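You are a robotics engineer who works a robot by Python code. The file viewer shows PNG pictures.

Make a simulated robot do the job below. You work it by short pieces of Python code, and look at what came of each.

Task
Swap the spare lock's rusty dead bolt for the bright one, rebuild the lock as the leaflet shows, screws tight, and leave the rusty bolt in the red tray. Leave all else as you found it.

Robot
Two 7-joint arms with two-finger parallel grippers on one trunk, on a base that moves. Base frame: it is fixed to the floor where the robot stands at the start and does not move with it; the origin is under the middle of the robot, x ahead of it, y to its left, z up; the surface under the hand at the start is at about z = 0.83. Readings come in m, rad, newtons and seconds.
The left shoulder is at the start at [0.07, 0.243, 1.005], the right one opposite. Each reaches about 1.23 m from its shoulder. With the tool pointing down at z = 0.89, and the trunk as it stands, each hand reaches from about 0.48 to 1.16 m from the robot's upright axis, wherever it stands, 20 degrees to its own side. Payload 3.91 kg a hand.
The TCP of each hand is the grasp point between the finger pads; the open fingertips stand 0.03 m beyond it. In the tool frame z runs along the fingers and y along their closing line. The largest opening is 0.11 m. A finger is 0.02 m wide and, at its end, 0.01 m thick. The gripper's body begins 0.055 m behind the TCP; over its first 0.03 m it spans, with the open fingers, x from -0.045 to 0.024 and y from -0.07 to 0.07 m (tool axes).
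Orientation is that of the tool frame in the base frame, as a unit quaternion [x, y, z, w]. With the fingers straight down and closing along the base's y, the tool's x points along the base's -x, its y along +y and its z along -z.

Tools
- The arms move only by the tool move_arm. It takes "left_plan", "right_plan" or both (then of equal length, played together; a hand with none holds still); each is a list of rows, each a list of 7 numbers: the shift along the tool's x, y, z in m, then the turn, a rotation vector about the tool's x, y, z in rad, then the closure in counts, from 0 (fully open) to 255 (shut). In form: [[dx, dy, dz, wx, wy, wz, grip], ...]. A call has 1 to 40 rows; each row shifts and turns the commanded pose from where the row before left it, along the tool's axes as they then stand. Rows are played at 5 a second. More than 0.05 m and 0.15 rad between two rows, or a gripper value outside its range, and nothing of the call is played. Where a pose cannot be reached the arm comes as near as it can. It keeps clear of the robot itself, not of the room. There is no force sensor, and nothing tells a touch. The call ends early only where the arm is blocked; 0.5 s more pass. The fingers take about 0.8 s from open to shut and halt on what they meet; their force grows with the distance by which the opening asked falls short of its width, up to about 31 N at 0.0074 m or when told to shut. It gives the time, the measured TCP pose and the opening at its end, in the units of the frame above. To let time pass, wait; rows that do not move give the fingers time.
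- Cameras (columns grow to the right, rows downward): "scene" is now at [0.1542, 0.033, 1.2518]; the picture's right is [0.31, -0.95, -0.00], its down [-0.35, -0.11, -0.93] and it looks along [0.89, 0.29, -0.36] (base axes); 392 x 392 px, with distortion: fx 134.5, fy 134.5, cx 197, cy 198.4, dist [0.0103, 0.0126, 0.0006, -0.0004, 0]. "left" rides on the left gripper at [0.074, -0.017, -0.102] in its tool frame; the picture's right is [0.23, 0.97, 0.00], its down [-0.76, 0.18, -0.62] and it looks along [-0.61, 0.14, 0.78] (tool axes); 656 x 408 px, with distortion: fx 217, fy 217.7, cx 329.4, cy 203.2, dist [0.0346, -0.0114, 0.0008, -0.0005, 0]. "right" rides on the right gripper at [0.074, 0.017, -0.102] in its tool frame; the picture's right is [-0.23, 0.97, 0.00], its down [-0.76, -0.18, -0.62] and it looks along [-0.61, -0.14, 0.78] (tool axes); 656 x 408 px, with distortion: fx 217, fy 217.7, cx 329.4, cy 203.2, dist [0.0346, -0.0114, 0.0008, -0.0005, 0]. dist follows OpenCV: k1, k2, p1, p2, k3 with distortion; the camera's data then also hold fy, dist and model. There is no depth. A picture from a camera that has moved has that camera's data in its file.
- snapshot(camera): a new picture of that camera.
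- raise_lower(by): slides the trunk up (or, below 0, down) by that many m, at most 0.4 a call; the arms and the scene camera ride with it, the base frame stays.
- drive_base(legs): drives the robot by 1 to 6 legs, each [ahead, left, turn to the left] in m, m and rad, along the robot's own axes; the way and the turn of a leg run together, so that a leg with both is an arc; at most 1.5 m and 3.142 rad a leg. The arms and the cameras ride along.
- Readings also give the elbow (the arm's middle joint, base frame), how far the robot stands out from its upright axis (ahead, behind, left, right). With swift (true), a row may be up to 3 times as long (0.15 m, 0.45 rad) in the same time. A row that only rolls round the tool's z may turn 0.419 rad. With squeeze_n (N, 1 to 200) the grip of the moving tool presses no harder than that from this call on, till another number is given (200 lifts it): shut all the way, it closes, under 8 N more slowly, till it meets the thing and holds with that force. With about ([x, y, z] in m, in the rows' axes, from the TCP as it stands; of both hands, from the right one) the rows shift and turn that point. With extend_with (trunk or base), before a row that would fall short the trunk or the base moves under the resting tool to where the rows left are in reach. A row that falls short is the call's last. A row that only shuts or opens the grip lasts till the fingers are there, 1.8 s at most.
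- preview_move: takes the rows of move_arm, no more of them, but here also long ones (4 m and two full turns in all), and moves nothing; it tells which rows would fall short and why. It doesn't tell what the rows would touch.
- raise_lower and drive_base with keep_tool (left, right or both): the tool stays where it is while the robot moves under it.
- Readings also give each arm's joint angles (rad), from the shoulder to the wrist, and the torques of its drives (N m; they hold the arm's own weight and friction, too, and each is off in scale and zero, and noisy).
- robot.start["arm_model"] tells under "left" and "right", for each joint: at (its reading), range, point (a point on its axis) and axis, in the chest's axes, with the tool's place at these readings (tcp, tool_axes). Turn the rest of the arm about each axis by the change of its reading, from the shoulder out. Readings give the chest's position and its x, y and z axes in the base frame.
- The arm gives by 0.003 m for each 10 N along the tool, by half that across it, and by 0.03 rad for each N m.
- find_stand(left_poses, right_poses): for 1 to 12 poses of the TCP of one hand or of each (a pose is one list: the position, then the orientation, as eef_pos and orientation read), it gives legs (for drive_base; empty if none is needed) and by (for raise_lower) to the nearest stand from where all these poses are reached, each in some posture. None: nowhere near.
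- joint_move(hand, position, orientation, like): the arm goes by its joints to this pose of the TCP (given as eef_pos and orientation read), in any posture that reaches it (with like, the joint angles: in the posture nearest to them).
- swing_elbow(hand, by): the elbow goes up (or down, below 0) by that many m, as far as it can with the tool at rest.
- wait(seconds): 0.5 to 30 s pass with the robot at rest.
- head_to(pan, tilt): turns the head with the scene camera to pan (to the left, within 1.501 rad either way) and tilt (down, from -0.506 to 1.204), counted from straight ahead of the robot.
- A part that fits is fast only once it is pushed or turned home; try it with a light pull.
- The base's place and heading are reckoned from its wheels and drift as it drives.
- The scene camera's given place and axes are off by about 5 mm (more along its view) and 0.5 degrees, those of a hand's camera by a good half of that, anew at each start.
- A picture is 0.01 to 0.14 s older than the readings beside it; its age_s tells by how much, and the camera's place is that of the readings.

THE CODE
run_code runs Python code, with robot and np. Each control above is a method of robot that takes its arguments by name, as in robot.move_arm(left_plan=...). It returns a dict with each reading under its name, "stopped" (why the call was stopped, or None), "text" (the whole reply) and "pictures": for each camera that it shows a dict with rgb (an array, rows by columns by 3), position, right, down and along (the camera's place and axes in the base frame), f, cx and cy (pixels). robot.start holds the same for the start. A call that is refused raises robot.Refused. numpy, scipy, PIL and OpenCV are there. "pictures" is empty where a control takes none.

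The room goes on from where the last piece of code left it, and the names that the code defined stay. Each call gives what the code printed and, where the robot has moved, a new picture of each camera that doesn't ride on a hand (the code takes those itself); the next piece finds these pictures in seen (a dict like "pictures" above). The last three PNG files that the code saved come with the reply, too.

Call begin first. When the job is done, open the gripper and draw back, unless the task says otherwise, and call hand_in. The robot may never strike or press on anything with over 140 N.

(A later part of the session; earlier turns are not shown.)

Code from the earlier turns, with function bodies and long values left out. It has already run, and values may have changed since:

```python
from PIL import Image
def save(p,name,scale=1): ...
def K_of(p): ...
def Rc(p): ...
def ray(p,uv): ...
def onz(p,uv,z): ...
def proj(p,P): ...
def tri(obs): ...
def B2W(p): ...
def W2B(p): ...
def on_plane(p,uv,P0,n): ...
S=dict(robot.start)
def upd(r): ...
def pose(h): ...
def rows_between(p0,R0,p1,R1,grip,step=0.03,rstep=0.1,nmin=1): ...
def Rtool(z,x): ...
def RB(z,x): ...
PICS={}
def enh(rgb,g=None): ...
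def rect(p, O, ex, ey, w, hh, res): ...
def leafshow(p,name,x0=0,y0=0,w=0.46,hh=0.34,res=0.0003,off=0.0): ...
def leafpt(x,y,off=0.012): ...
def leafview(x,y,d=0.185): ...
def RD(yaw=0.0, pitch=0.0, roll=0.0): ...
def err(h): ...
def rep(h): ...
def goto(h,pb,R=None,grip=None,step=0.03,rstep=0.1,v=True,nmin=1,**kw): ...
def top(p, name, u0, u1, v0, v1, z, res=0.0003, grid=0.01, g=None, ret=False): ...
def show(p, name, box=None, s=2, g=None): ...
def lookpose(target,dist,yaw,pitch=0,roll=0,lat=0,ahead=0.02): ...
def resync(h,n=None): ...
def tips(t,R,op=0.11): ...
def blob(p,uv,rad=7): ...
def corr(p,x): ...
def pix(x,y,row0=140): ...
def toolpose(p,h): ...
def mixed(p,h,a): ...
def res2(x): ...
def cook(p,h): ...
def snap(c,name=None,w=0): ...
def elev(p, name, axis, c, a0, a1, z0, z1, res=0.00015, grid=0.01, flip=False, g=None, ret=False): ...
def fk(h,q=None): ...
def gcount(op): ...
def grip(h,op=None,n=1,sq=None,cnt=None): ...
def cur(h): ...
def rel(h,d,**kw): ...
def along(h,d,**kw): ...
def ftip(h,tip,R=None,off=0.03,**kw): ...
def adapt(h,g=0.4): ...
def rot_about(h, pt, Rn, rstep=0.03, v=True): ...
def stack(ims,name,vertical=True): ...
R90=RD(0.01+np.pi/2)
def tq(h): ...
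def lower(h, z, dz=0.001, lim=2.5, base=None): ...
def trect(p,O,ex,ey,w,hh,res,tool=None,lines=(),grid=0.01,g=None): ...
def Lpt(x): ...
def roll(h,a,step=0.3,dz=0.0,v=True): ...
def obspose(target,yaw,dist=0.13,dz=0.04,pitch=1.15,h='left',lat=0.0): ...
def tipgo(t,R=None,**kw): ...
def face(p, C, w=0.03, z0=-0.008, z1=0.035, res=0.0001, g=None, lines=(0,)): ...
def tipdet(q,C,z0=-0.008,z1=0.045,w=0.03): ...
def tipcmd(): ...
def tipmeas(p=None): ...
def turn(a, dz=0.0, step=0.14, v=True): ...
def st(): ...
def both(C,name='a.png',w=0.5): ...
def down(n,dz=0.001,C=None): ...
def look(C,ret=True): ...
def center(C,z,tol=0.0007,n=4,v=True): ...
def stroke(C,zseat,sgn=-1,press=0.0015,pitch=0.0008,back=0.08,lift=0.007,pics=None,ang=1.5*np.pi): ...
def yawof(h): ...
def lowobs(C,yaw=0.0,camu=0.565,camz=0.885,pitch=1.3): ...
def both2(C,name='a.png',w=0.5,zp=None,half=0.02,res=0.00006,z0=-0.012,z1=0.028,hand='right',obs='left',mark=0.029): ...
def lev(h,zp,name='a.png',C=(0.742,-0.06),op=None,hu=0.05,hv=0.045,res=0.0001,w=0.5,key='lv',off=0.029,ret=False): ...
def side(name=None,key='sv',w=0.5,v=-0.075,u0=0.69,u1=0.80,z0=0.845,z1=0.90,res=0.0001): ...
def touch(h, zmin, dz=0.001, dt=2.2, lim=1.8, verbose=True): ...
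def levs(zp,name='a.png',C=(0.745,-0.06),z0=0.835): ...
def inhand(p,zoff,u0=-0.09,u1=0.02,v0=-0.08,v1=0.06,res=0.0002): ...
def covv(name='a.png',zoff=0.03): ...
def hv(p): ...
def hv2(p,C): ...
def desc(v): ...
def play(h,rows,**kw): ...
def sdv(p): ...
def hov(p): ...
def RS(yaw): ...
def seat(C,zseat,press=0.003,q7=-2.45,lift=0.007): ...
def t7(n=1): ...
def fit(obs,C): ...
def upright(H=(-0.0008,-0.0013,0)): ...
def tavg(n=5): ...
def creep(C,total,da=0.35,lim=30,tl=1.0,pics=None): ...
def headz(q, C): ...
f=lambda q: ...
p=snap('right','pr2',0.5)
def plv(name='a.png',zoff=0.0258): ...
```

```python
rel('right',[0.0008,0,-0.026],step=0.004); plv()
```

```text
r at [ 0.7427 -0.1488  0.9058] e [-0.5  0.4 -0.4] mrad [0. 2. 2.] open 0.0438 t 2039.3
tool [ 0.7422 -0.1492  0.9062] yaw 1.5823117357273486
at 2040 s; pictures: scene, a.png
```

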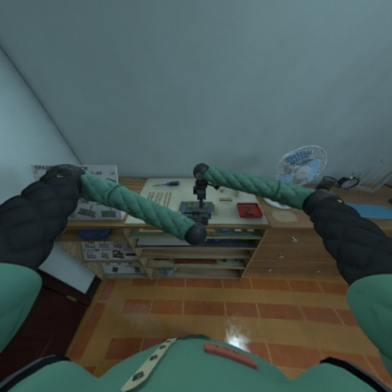

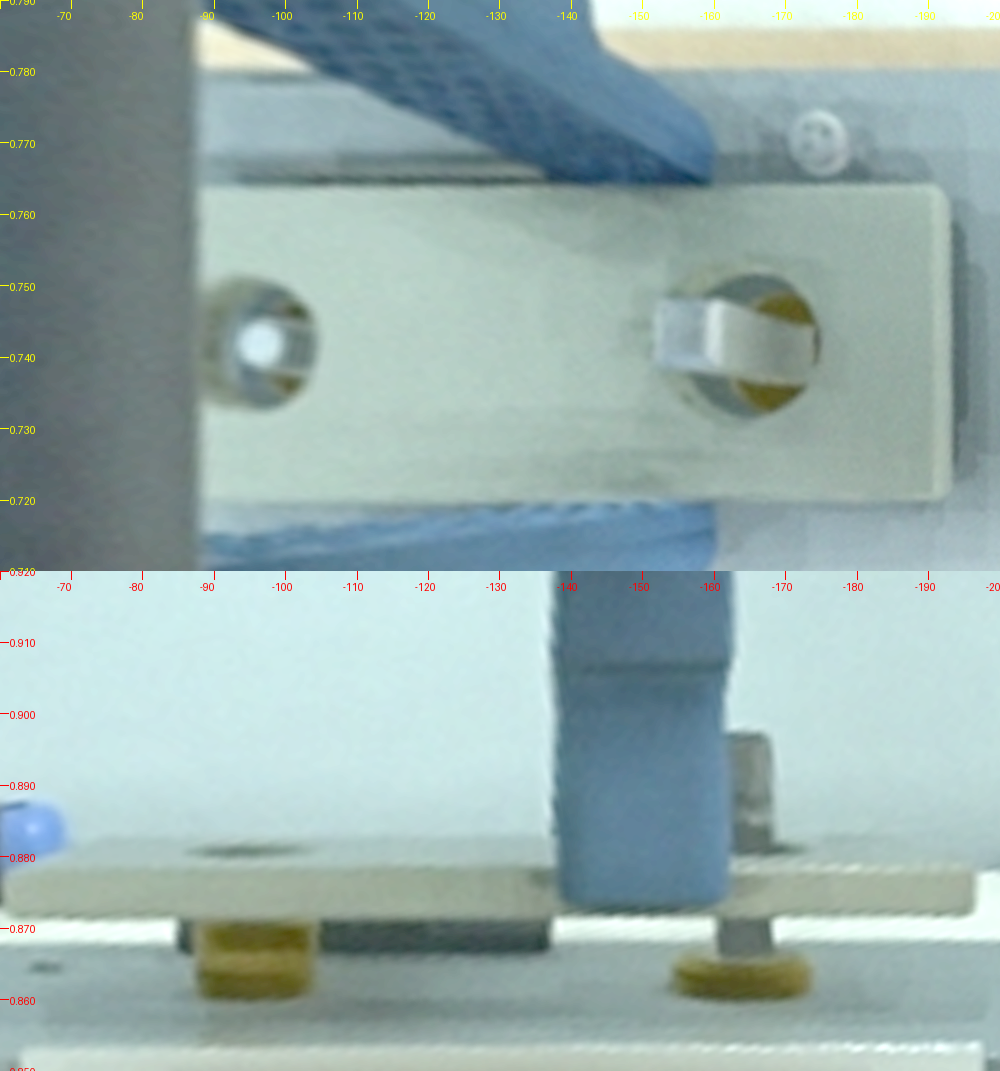

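```python
rel('right',[0,-0.0009,0],v=False); zt=touch('right',0.8905,dz=0.001); print(zt); plv()
```

```text
cmd 0.9052 meas 0.9051  dT 1.8 0.4 de 0.3
  cmd 0.9042 meas 0.9049  dT 3.2 0.5 de 1.1
  cmd 0.9032 meas 0.9046  dT 2.2 0.9 de 1.6
  cmd 0.9022 meas 0.9022  dT -1.7 -0.6 de -0.1
  cmd 0.9012 meas 0.9014  dT -0.2 -1.4 de -0.2
  cmd 0.9002 meas 0.9008  dT -0.1 -0.5 de 0.3
  cmd 0.8992 meas 0.8996  dT -1.1 0.7 de 0.1
  cmd 0.8982 meas 0.9001  dT -0.9 -1.2 de 1.6
  cmd 0.8972 meas 0.8989  dT 0.1 0.9 de 1.4
  cmd 0.8962 meas 0.8989  dT 1.3 0.7 de 2.2
  cmd 0.8952 meas 0.8955  dT 0.2 -0.0 de -0.3
  cmd 0.8942 meas 0.8945  dT -0.2 -0.5 de -0.5
  cmd 0.8932 meas 0.8935  dT -0.8 -1.1 de -0.5
  cmd 0.8922 meas 0.8935  dT 2.4 -0.6 de 0.6
  cmd 0.8912 meas 0.8935  dT 3.7 0.0 de 1.6
  cmd 0.8905 meas 0.8934  dT 4.4 2.2 de 2.1
0.8921219444444444
tool [ 0.7433 -0.1505  0.8936] yaw 1.5823117357273486
at 2049 s; pictures: scene, a.png
```

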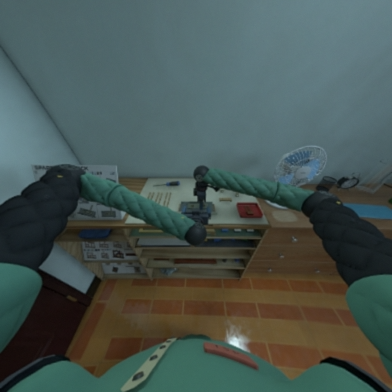

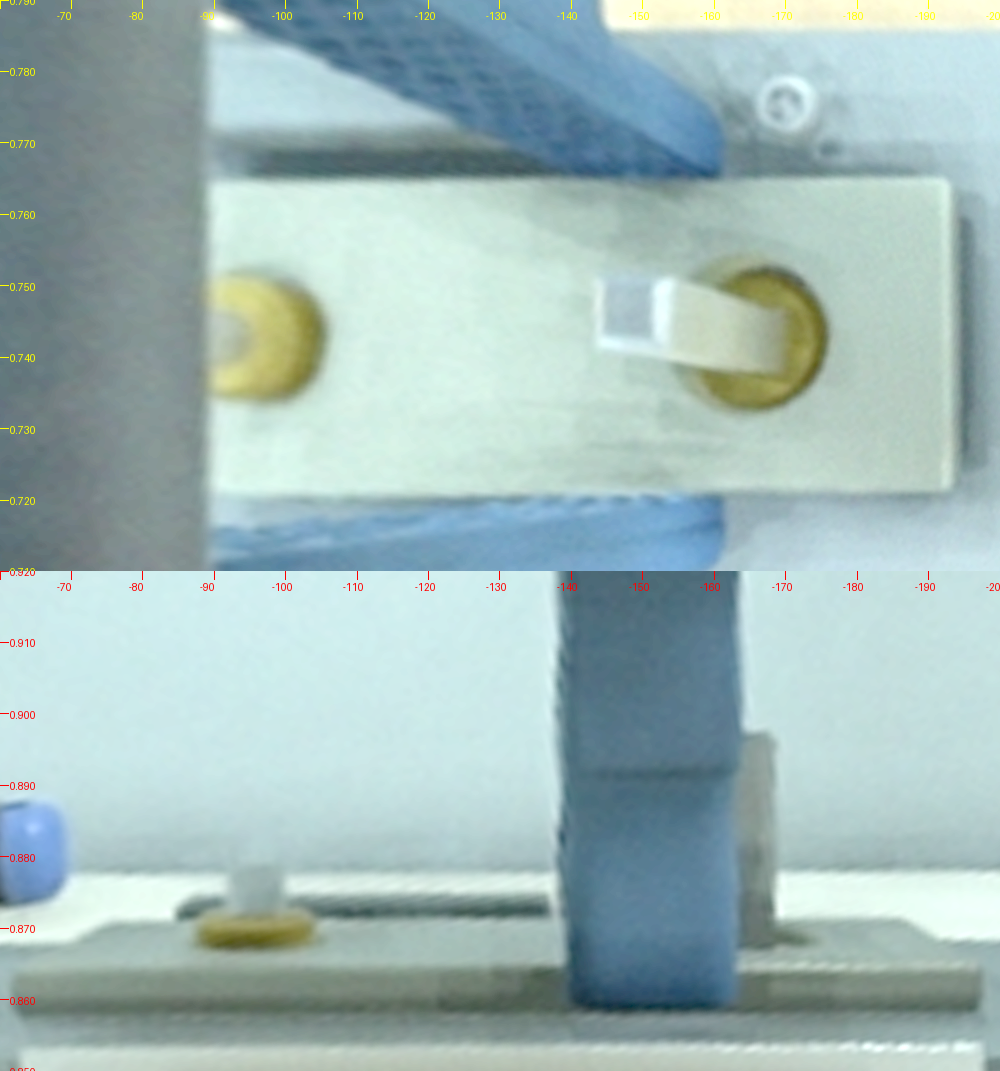

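```python
rel('right',[0,0,0.002]); grip('right',0.052); rel('right',[0,0,0.022],step=0.004)
p=snap('right','pr4',0.5)
stack([top(PICS['p0'],None,0.70,0.80,-0.21,-0.05,0.8675,0.00016,0.01,g=0.6,ret=True),top(p,None,0.70,0.80,-0.21,-0.05,0.8675,0.00016,0.01,g=0.6,ret=True)],'b.png',True)
rel('right',[0,0,0.06],step=0.015)
RK=RD(np.pi/2+0.003)
goto('right',[0.92,-0.30,0.975],RK,grip=gcount(0.035)); goto('right',[0.92,-0.2996,0.962],RK); adapt('right')
p=snap('right','kr1',0.5)
a=top(PICS['knob_rest'],None,0.89,0.95,-0.34,-0.26,0.867,0.0001,0.005,g=0.6,ret=True); b=top(p,None,0.89,0.95,-0.34,-0.26,0.867,0.0001,0.005,g=0.6,ret=True); stack([a,b],'a.png',False)
W=Image.new('RGB',(656*2,408*2))
for i,k in enumerate(('k0','k1','k1L','k2')): W.paste(Image.fromarray(enh(PICS[k]['rgb'][::-1,::-1],0.7)),((i%2)*656,(i//2)*408))
W.save('c.png')
```

```text
r at [ 0.7434 -0.1502  0.8934] e [ 0.2 -0.2  0.9] mrad [-1.  6.  4.] open 0.0438 t 2049.6
r at [ 0.7432 -0.15    0.8923] e [-0.   0.1 -0.2] mrad [-0. -1. -5.] open 0.0527 t 2050.3
r at [ 0.7435 -0.1503  0.9139] e [ 0.3 -0.2 -0.6] mrad [ 1. -3. -5.] open 0.0527 t 2051.8
r at [ 0.7433 -0.1501  0.9727] e [ 0.1 -0.1 -1.8] mrad [ 1. -3. -5.] open 0.0527 t 2053.6
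r at [ 0.9194 -0.2998  0.9766] e [-0.6  0.2  1.6] mrad [ 3. -0.  4.] open 0.0346 t 2056.1
r at [ 0.9186 -0.2981  0.9627] e [-1.4  1.5  0.7] mrad [-0.  0.  4.] open 0.0346 t 2056.9
at 2057 s; pictures: scene, b.png, a.png, c.png
```

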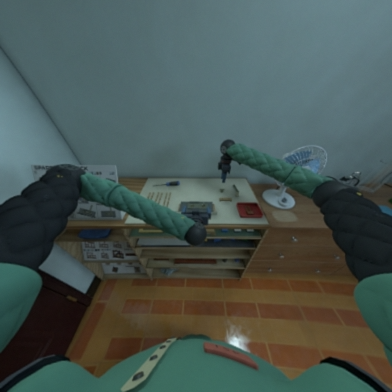

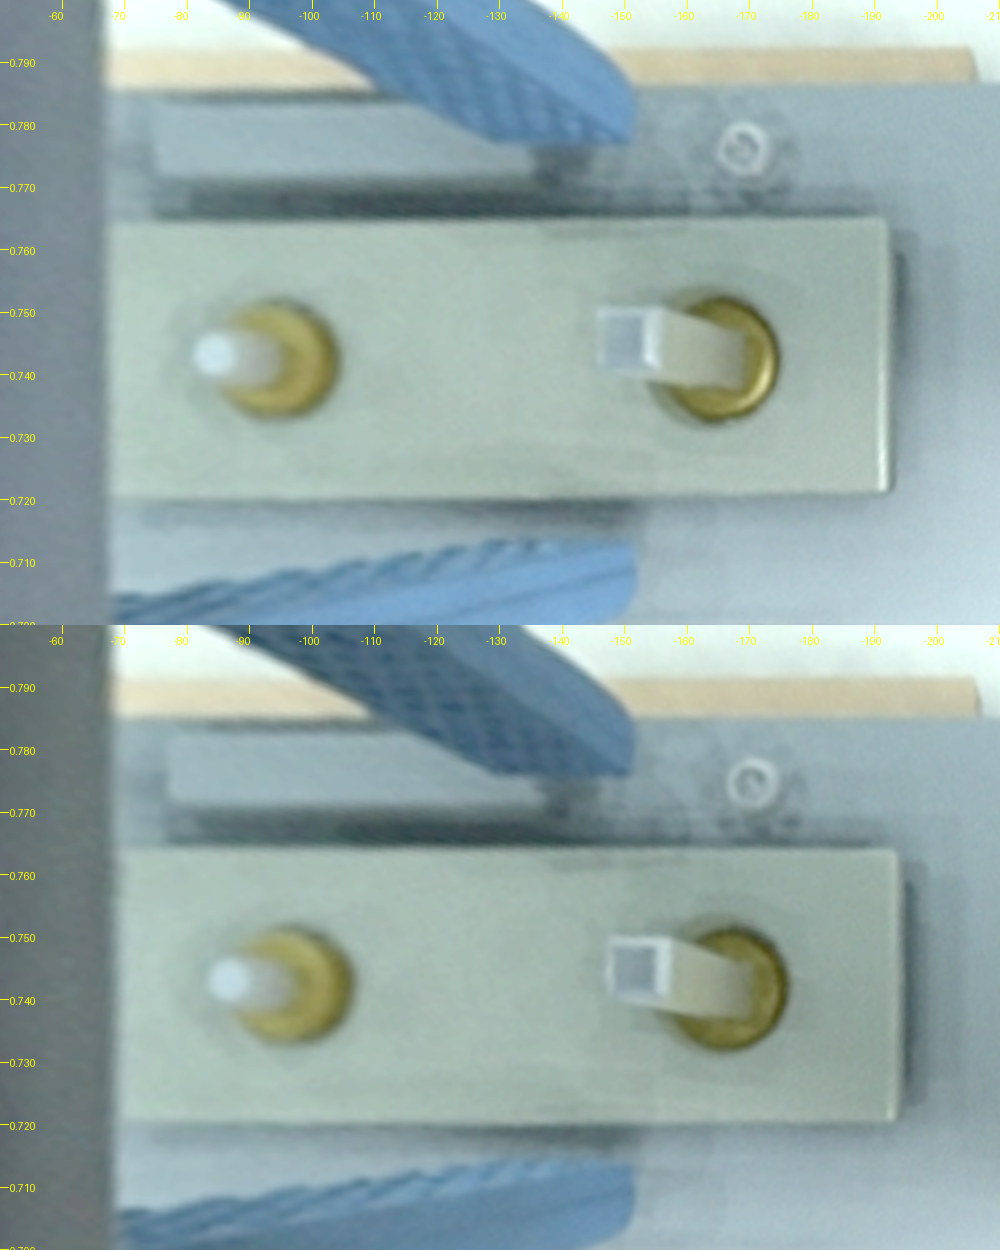

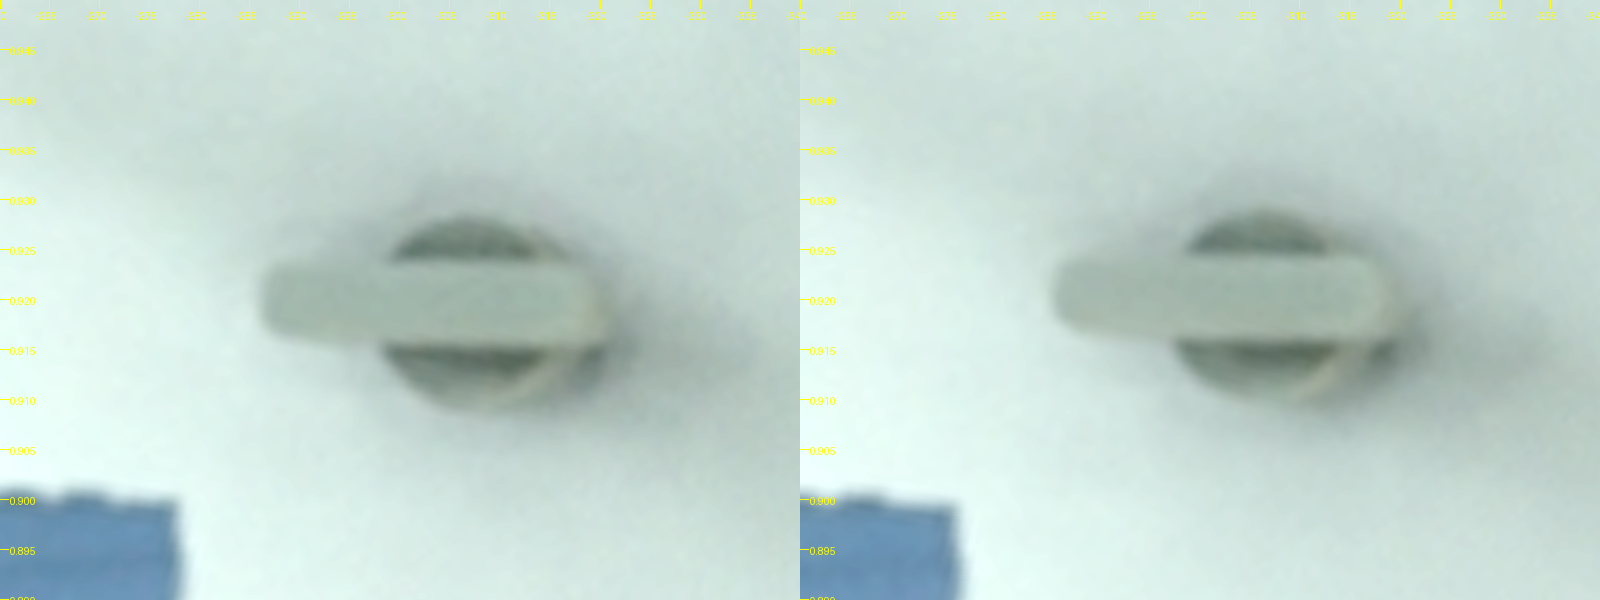

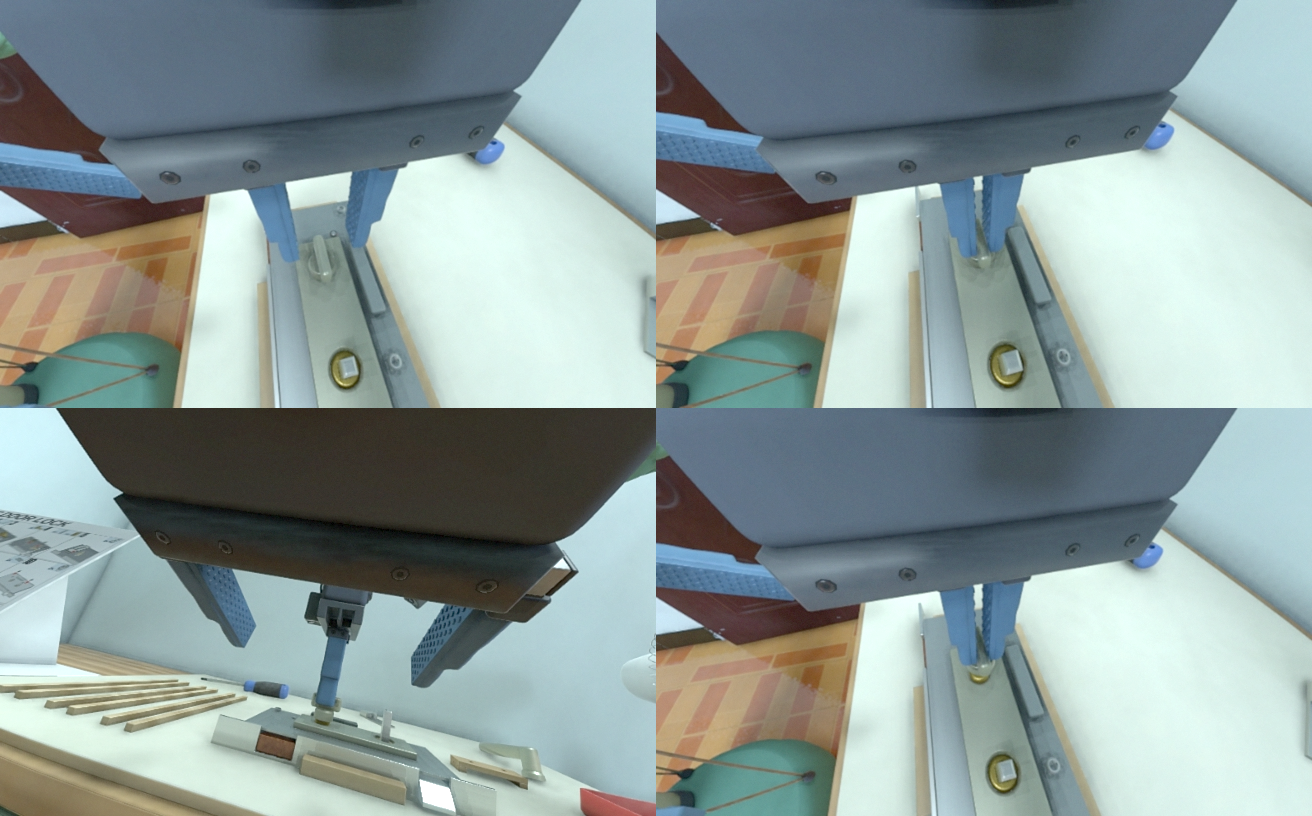

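```python
goto('right',[0.9203,-0.3005,0.905],RK,step=0.015); adapt('right'); goto('right',[0.9203,-0.3005,0.8828],RK,step=0.005)
lev('right',0.855,'a.png',C=(0.92,-0.30),hu=0.035,hv=0.035,res=0.0001)
```

```text
r at [ 0.9208 -0.2994  0.9063] e [0.5 1.1 1.3] mrad [-0. -0. -5.] open 0.0346 t 2058.7
r at [ 0.9211 -0.3013  0.8834] e [ 0.8 -0.8  0.6] mrad [-0.  0. -5.] open 0.0346 t 2060.2
fingertip centre [ 0.9215 -0.301   0.8538] yaw 1.567787353176924
at 2061 s; pictures: scene, a.png
```

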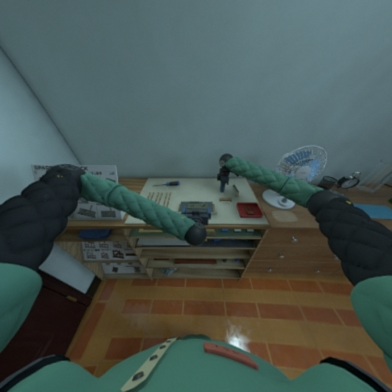

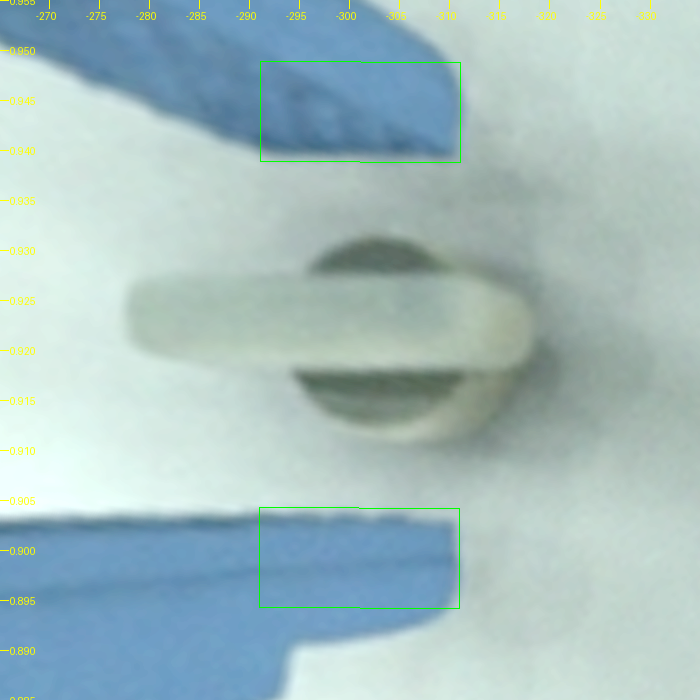

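```python
grip('right',cnt=255,sq=200); rel('right',[0,0,0.006],step=0.002); rel('right',[0,0,0.075],step=0.015); print(S['right_opening'])
goto('right',[0.80,-0.13,0.965],R90,step=0.02); goto('right',[0.7424,-0.0962,0.96],R90,step=0.015); adapt('right'); goto('right',[0.7424,-0.0962,0.93],R90,step=0.006); adapt('right')
def kv(name='a.png',zp=0.88):
    p=snap('right','kr3',0.5); q=snap('left','kr3L'); t=W2B(p['tool'][0]); print('tool',t,'yaw',yawof('right'))
    a=top(p,None,0.717,0.767,-0.13,-0.07,zp,0.00008,0.005,g=0.6,ret=True); b=elev(q,None,'u',0.742,-0.126,-0.066,0.86,0.91,0.00008,0.005,g=0.6,ret=True); stack([a,b],name,False)
kv()
```

```text
r at [ 0.9211 -0.3013  0.8833] e [ 0.8 -0.8  0.5] mrad [3. 2. 4.] open 0.0071 t 2061.2
r at [ 0.9208 -0.3017  0.888 ] e [ 0.5 -1.2 -0.8] mrad [3. 2. 4.] open 0.0071 t 2062.2
r at [ 0.9197 -0.3024  0.9639] e [-0.6 -1.9  0.1] mrad [3. 2. 4.] open 0.0071 t 2063.7
0.0071
r at [ 0.8024 -0.1302  0.9642] e [ 2.4 -0.2 -0.8] mrad [ 3.  2. -3.] open 0.0071 t 2066.7
r at [ 0.7421 -0.0977  0.9592] e [-0.3 -1.5 -0.8] mrad [ 2.  1. -3.] open 0.0071 t 2068.1
r at [ 0.7429 -0.0948  0.9315] e [0.5 1.4 1.5] mrad [-0. -3. -1.] open 0.0071 t 2069.6
tool [ 0.7427 -0.0955  0.9307] yaw 1.5805466745768642
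at 2070 s; pictures: scene, a.png
```

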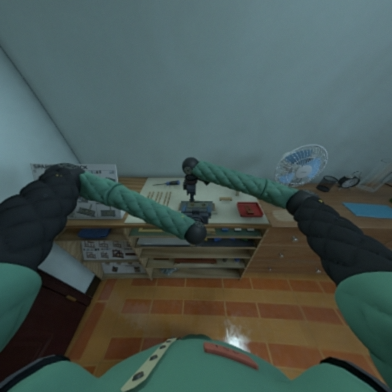

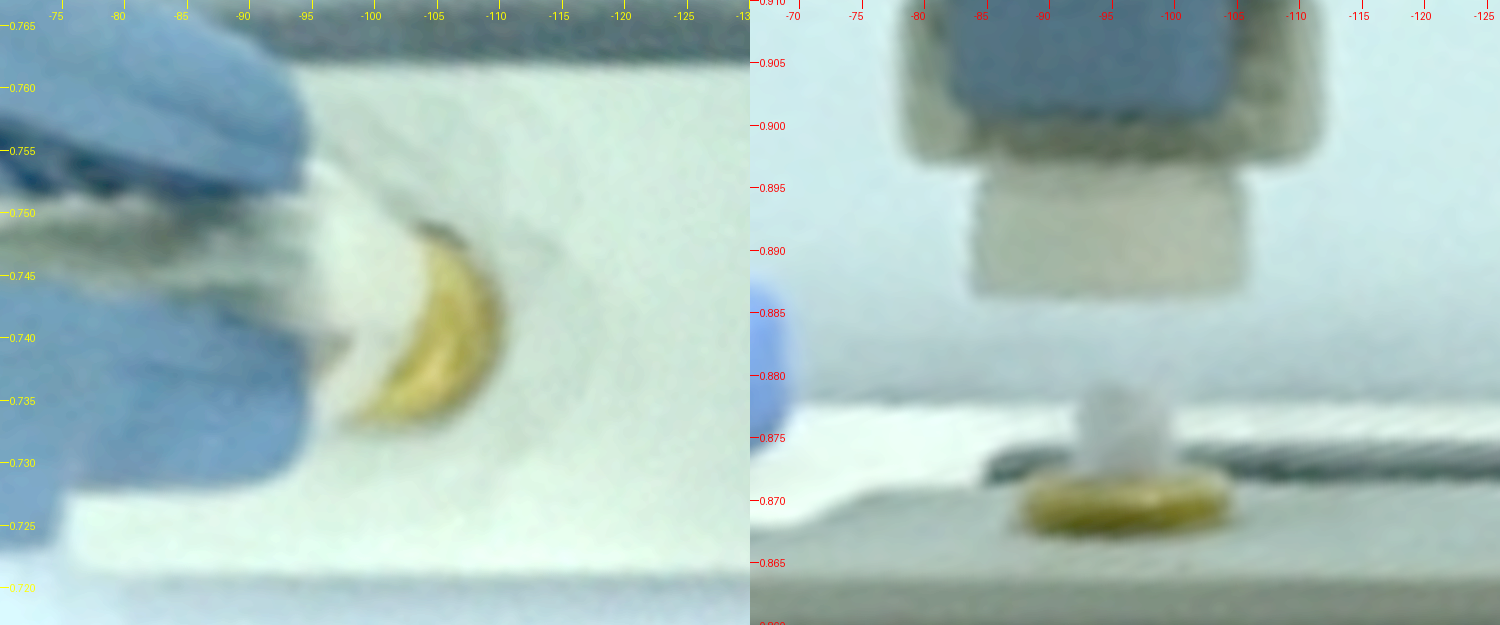

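```python
rel('right',[-0.0005,-0.0010,-0.0055],step=0.002); kv()
```

```text
r at [ 0.7422 -0.0958  0.925 ] e [ 0.1  0.9 -0.1] mrad [ 1. -0. -0.] open 0.0071 t 2070.8
tool [ 0.742  -0.0959  0.9254] yaw 1.5805466745768642
at 2071 s; pictures: scene, a.png
```

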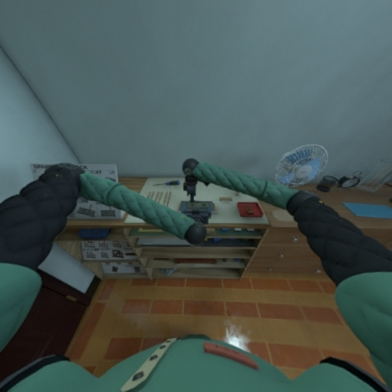

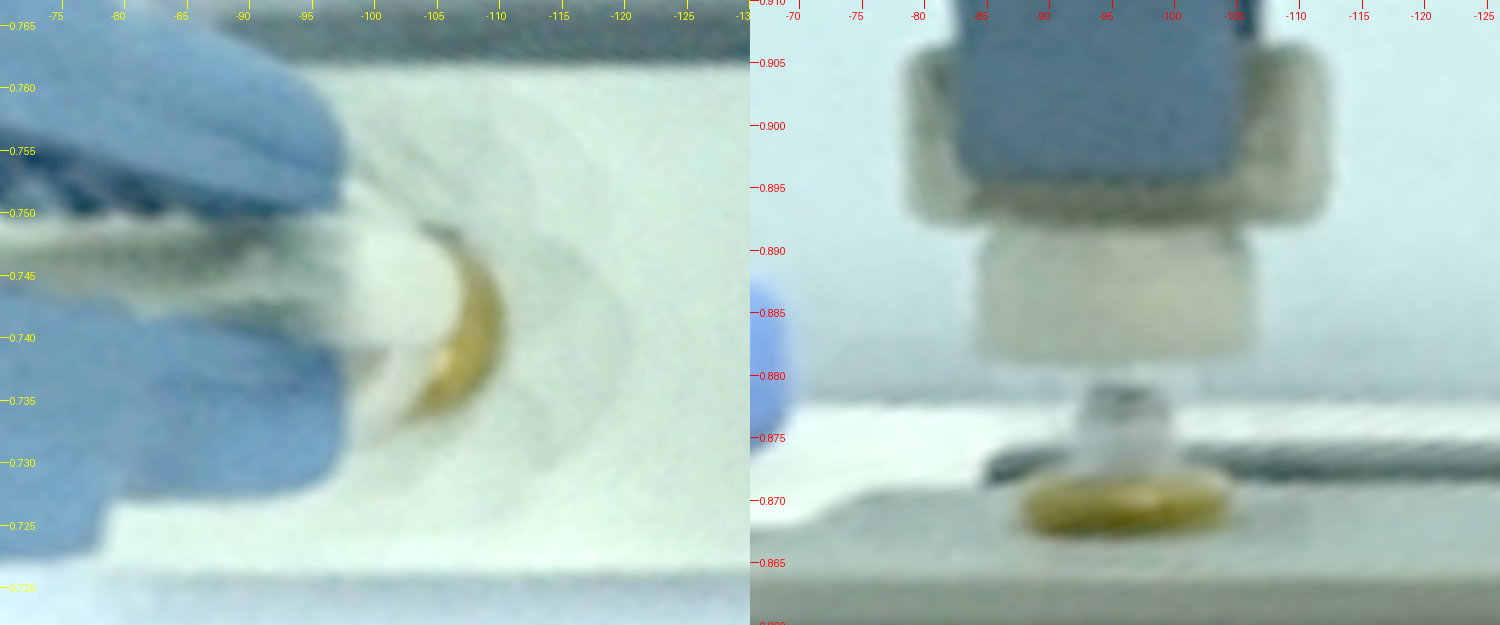

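```python
rel('right',[0,-0.0007,0],v=False); zt=touch('right',0.913,dz=0.001); print(zt); kv(zp=0.872)
```

```text
cmd 0.9241 meas 0.9262  dT 2.2 1.9 de 1.3
  cmd 0.9231 meas 0.9230  dT 1.0 -0.6 de -0.9
  cmd 0.9221 meas 0.9220  dT -0.1 -1.0 de -1.5
  cmd 0.9211 meas 0.9221  dT 1.4 1.9 de 0.1
  cmd 0.9201 meas 0.9200  dT -0.6 0.7 de -0.8
  cmd 0.9191 meas 0.9201  dT -0.6 2.7 de 0.3
  cmd 0.9181 meas 0.9188  dT -0.0 -2.0 de 0.1
  cmd 0.9171 meas 0.9188  dT 0.6 -0.9 de 1.0
  cmd 0.9161 meas 0.9156  dT 1.5 -0.3 de -1.2
  cmd 0.9151 meas 0.9152  dT 0.4 -0.3 de -0.7
  cmd 0.9141 meas 0.9152  dT 2.8 0.9 de 0.5
  cmd 0.9131 meas 0.9152  dT 5.1 2.3 de 1.5
0.9148935606060608
tool [ 0.7422 -0.0967  0.9158] yaw 1.5805466745768642
at 2079 s; pictures: scene, a.png
```

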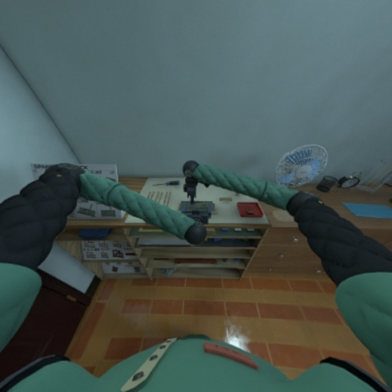

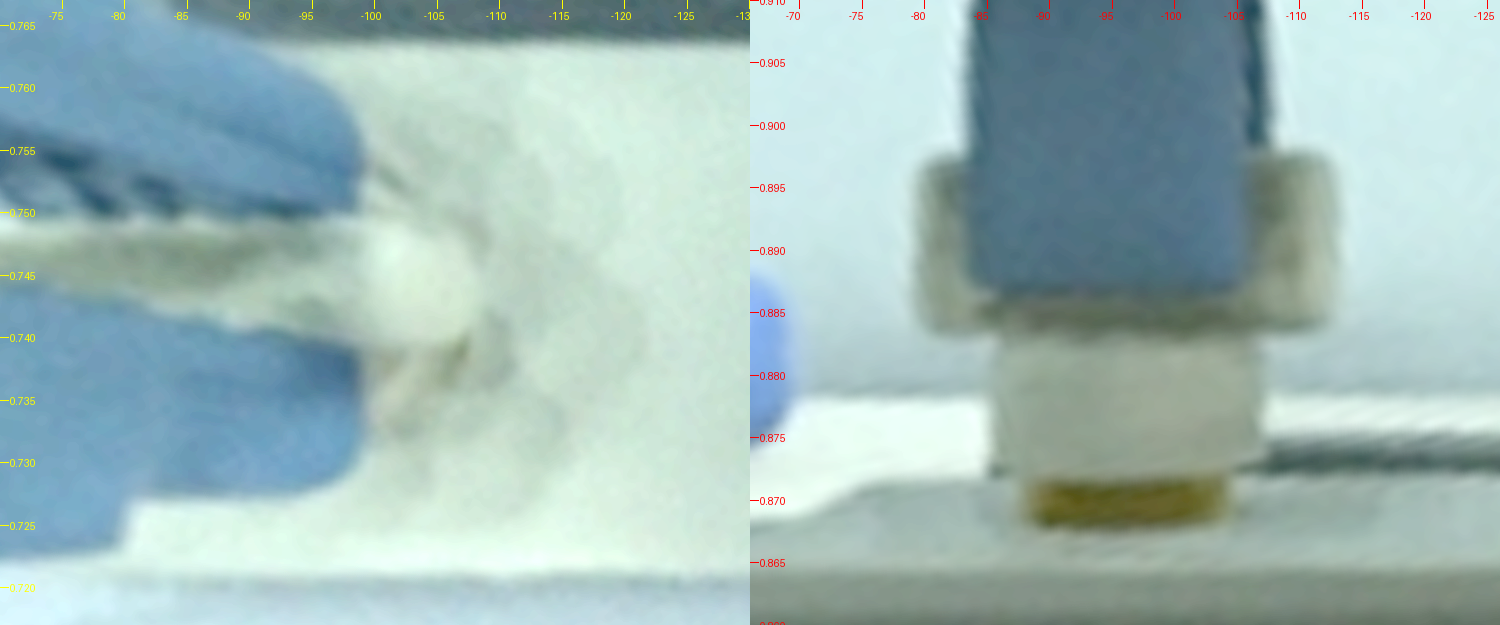

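```python
rel('right',[0,0,-0.001]); rel('right',[0,0,0.003]); grip('right',0.03); rel('right',[0,0,0.026],step=0.005)
p=snap('right','kr4',0.5); q=snap('left','kr4L')
e=lambda q: elev(q,None,'u',0.742,-0.126,-0.066,0.86,0.91,0.00009,0.005,g=0.6,ret=True)
t_=lambda p: top(p,None,0.717,0.767,-0.126,-0.066,0.897,0.00009,0.005,g=0.6,ret=True)
stack([e(PICS['h0L']),e(q)],'a.png',False); stack([t_(PICS['k0']),t_(p)],'b.png',False)
W=Image.new('RGB',(656*2,408*3))
for i,k in enumerate(('h0','h0L','h2','h2L','h3','handle_rest')): W.paste(Image.fromarray(enh(PICS[k]['rgb'][::-1,::-1],0.7)),((i%2)*656,(i//2)*408))
W.save('c.png')
```

```text
r at [ 0.7427 -0.0961  0.9152] e [0.6 1.2 3.1] mrad [1. 4. 1.] open 0.0071 t 2079.3
r at [ 0.7427 -0.0961  0.9152] e [0.6 1.2 0.1] mrad [1. 4. 1.] open 0.0071 t 2079.8
r at [ 0.7418 -0.0989  0.915 ] e [-0.3 -1.5 -0.1] mrad [1. 4. 1.] open 0.0299 t 2080.9
r at [ 0.7423 -0.0971  0.9421] e [0.2 0.3 1. ] mrad [3. 1. 1.] open 0.0299 t 2082.5
at 2083 s; pictures: scene, a.png, b.png, c.png
```

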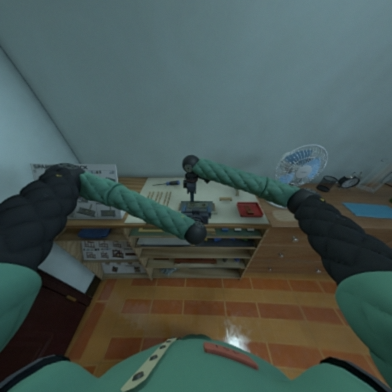

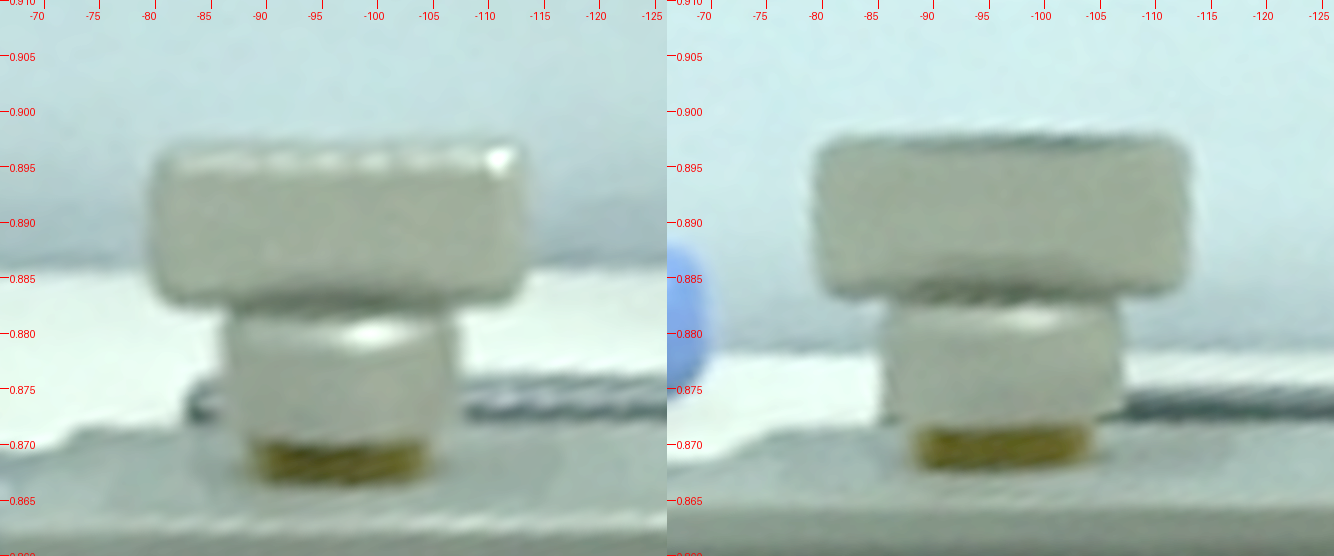

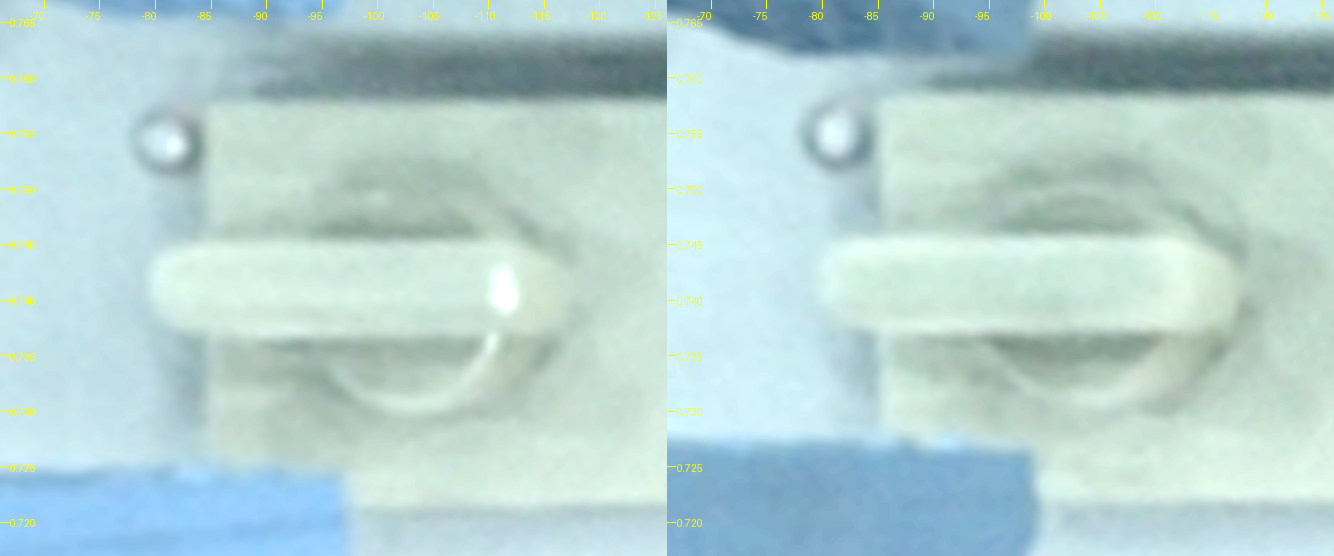

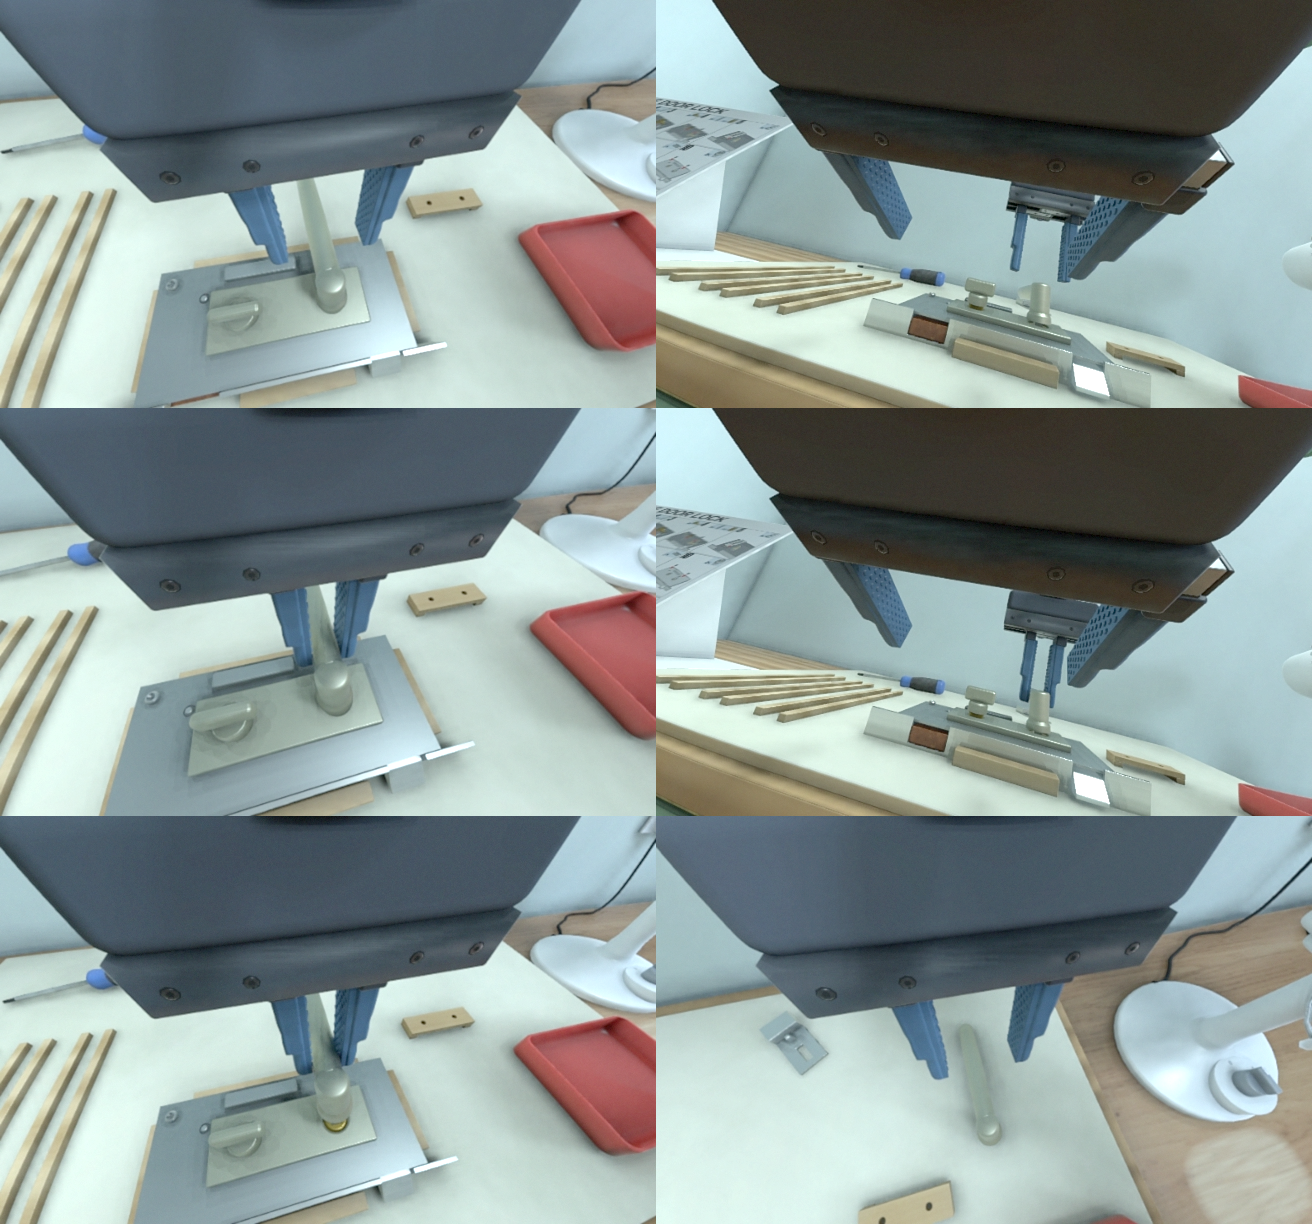

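```python
rel('right',[0,0,0.05],step=0.015)
RH=RD(0,-0.21)
goto('right',[0.90,-0.36,1.0],RD(0.3),grip=gcount(0.045)); goto('right',[0.925,-0.40,0.975],RH); adapt('right'); print(fk('right')[3:6].round(3),S['right_joint angles'])
p=snap('right','hr1',0.5)
along('right',0.05,step=0.012); adapt('right'); p2=snap('right','hr2',0.5)
def hv3(p): return top(p,None,0.84,1.0,-0.44,-0.36,0.865,0.00016,0.01,g=0.6,ret=True)
stack([hv3(PICS['handle_rest']),hv3(p),hv3(p2)],'a.png',False); show(p2,'b.png')
```

```text
r at [ 0.7422 -0.0982  0.9898] e [ 0.1 -0.8 -1.3] mrad [0. 1. 1.] open 0.0299 t 2084.3
r at [ 0.8981 -0.3584  1.0006] e [-1.9  1.6  0.6] mrad [-2.  0.  1.] open 0.045 t 2087.9
r at [ 0.923  -0.3999  0.9751] e [-2.   0.1  0.1] mrad [1. 1. 1.] open 0.045 t 2089.1
[[ 0.526 -0.659  1.116]
 [ 0.677 -0.597  1.129]
 [ 0.953 -0.403  1.173]] [1.36, 0.618, -1.255, 1.267, 1.468, -1.861, 0.637]
r at [ 0.9148 -0.4016  0.9257] e [ 1.  -1.6 -0.4] mrad [ 0. -1.  3.] open 0.045 t 2091.1
at 2092 s; pictures: scene, a.png, b.png
```

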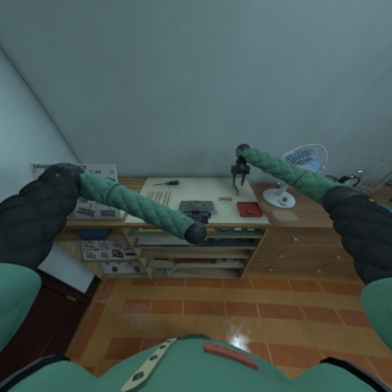

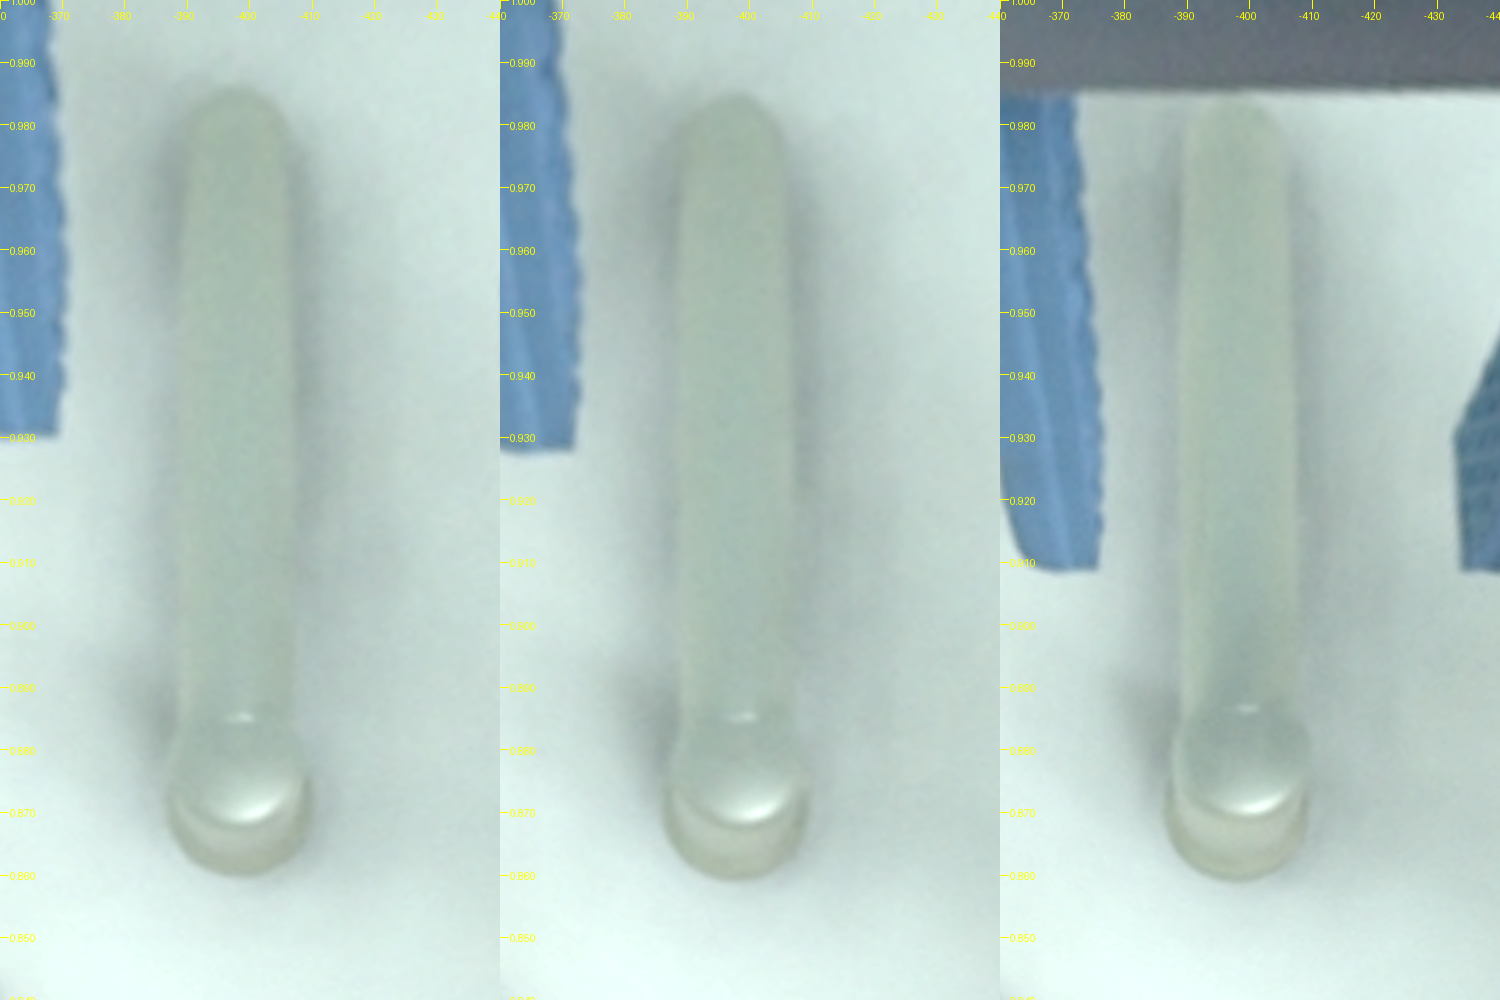

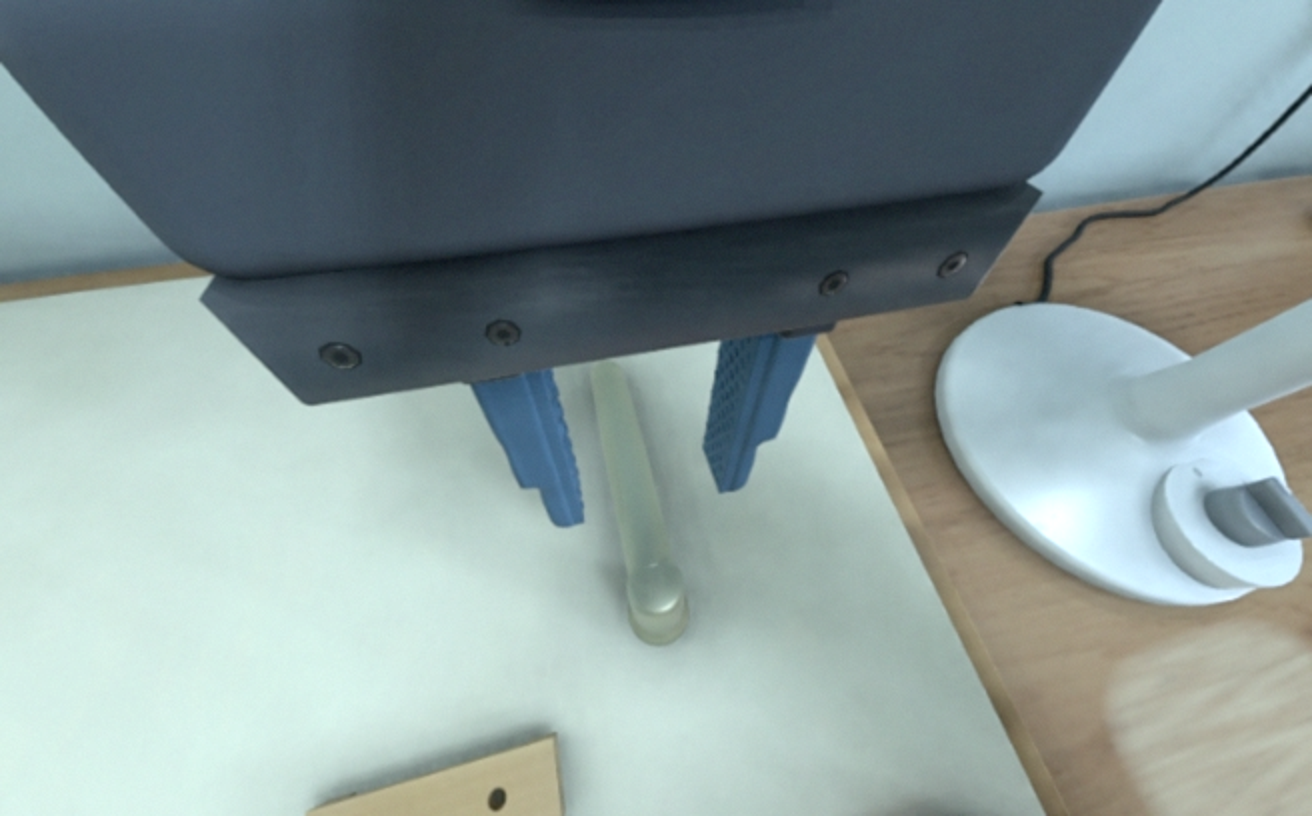

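```python
goto('right',[0.909,-0.3988,0.903],RH,step=0.008); adapt('right'); goto('right',[0.905,-0.3988,0.8845],RH,step=0.005)
a=lev('right',0.865,None,C=(0.90,-0.40),hu=0.05,hv=0.04,res=0.00012,ret=True); a.save('a.png')
```

```text
r at [ 0.91   -0.399   0.9029] e [ 1.  -0.2 -0.1] mrad [ 1. -1.  3.] open 0.045 t 2092.6
r at [ 0.9065 -0.3994  0.8845] e [ 1.5 -0.6  0. ] mrad [ 1. -1.  3.] open 0.045 t 2093.7
fingertip centre [ 0.9002 -0.399   0.8565] yaw 0.002608431286525132
at 2094 s; pictures: scene, a.png
```

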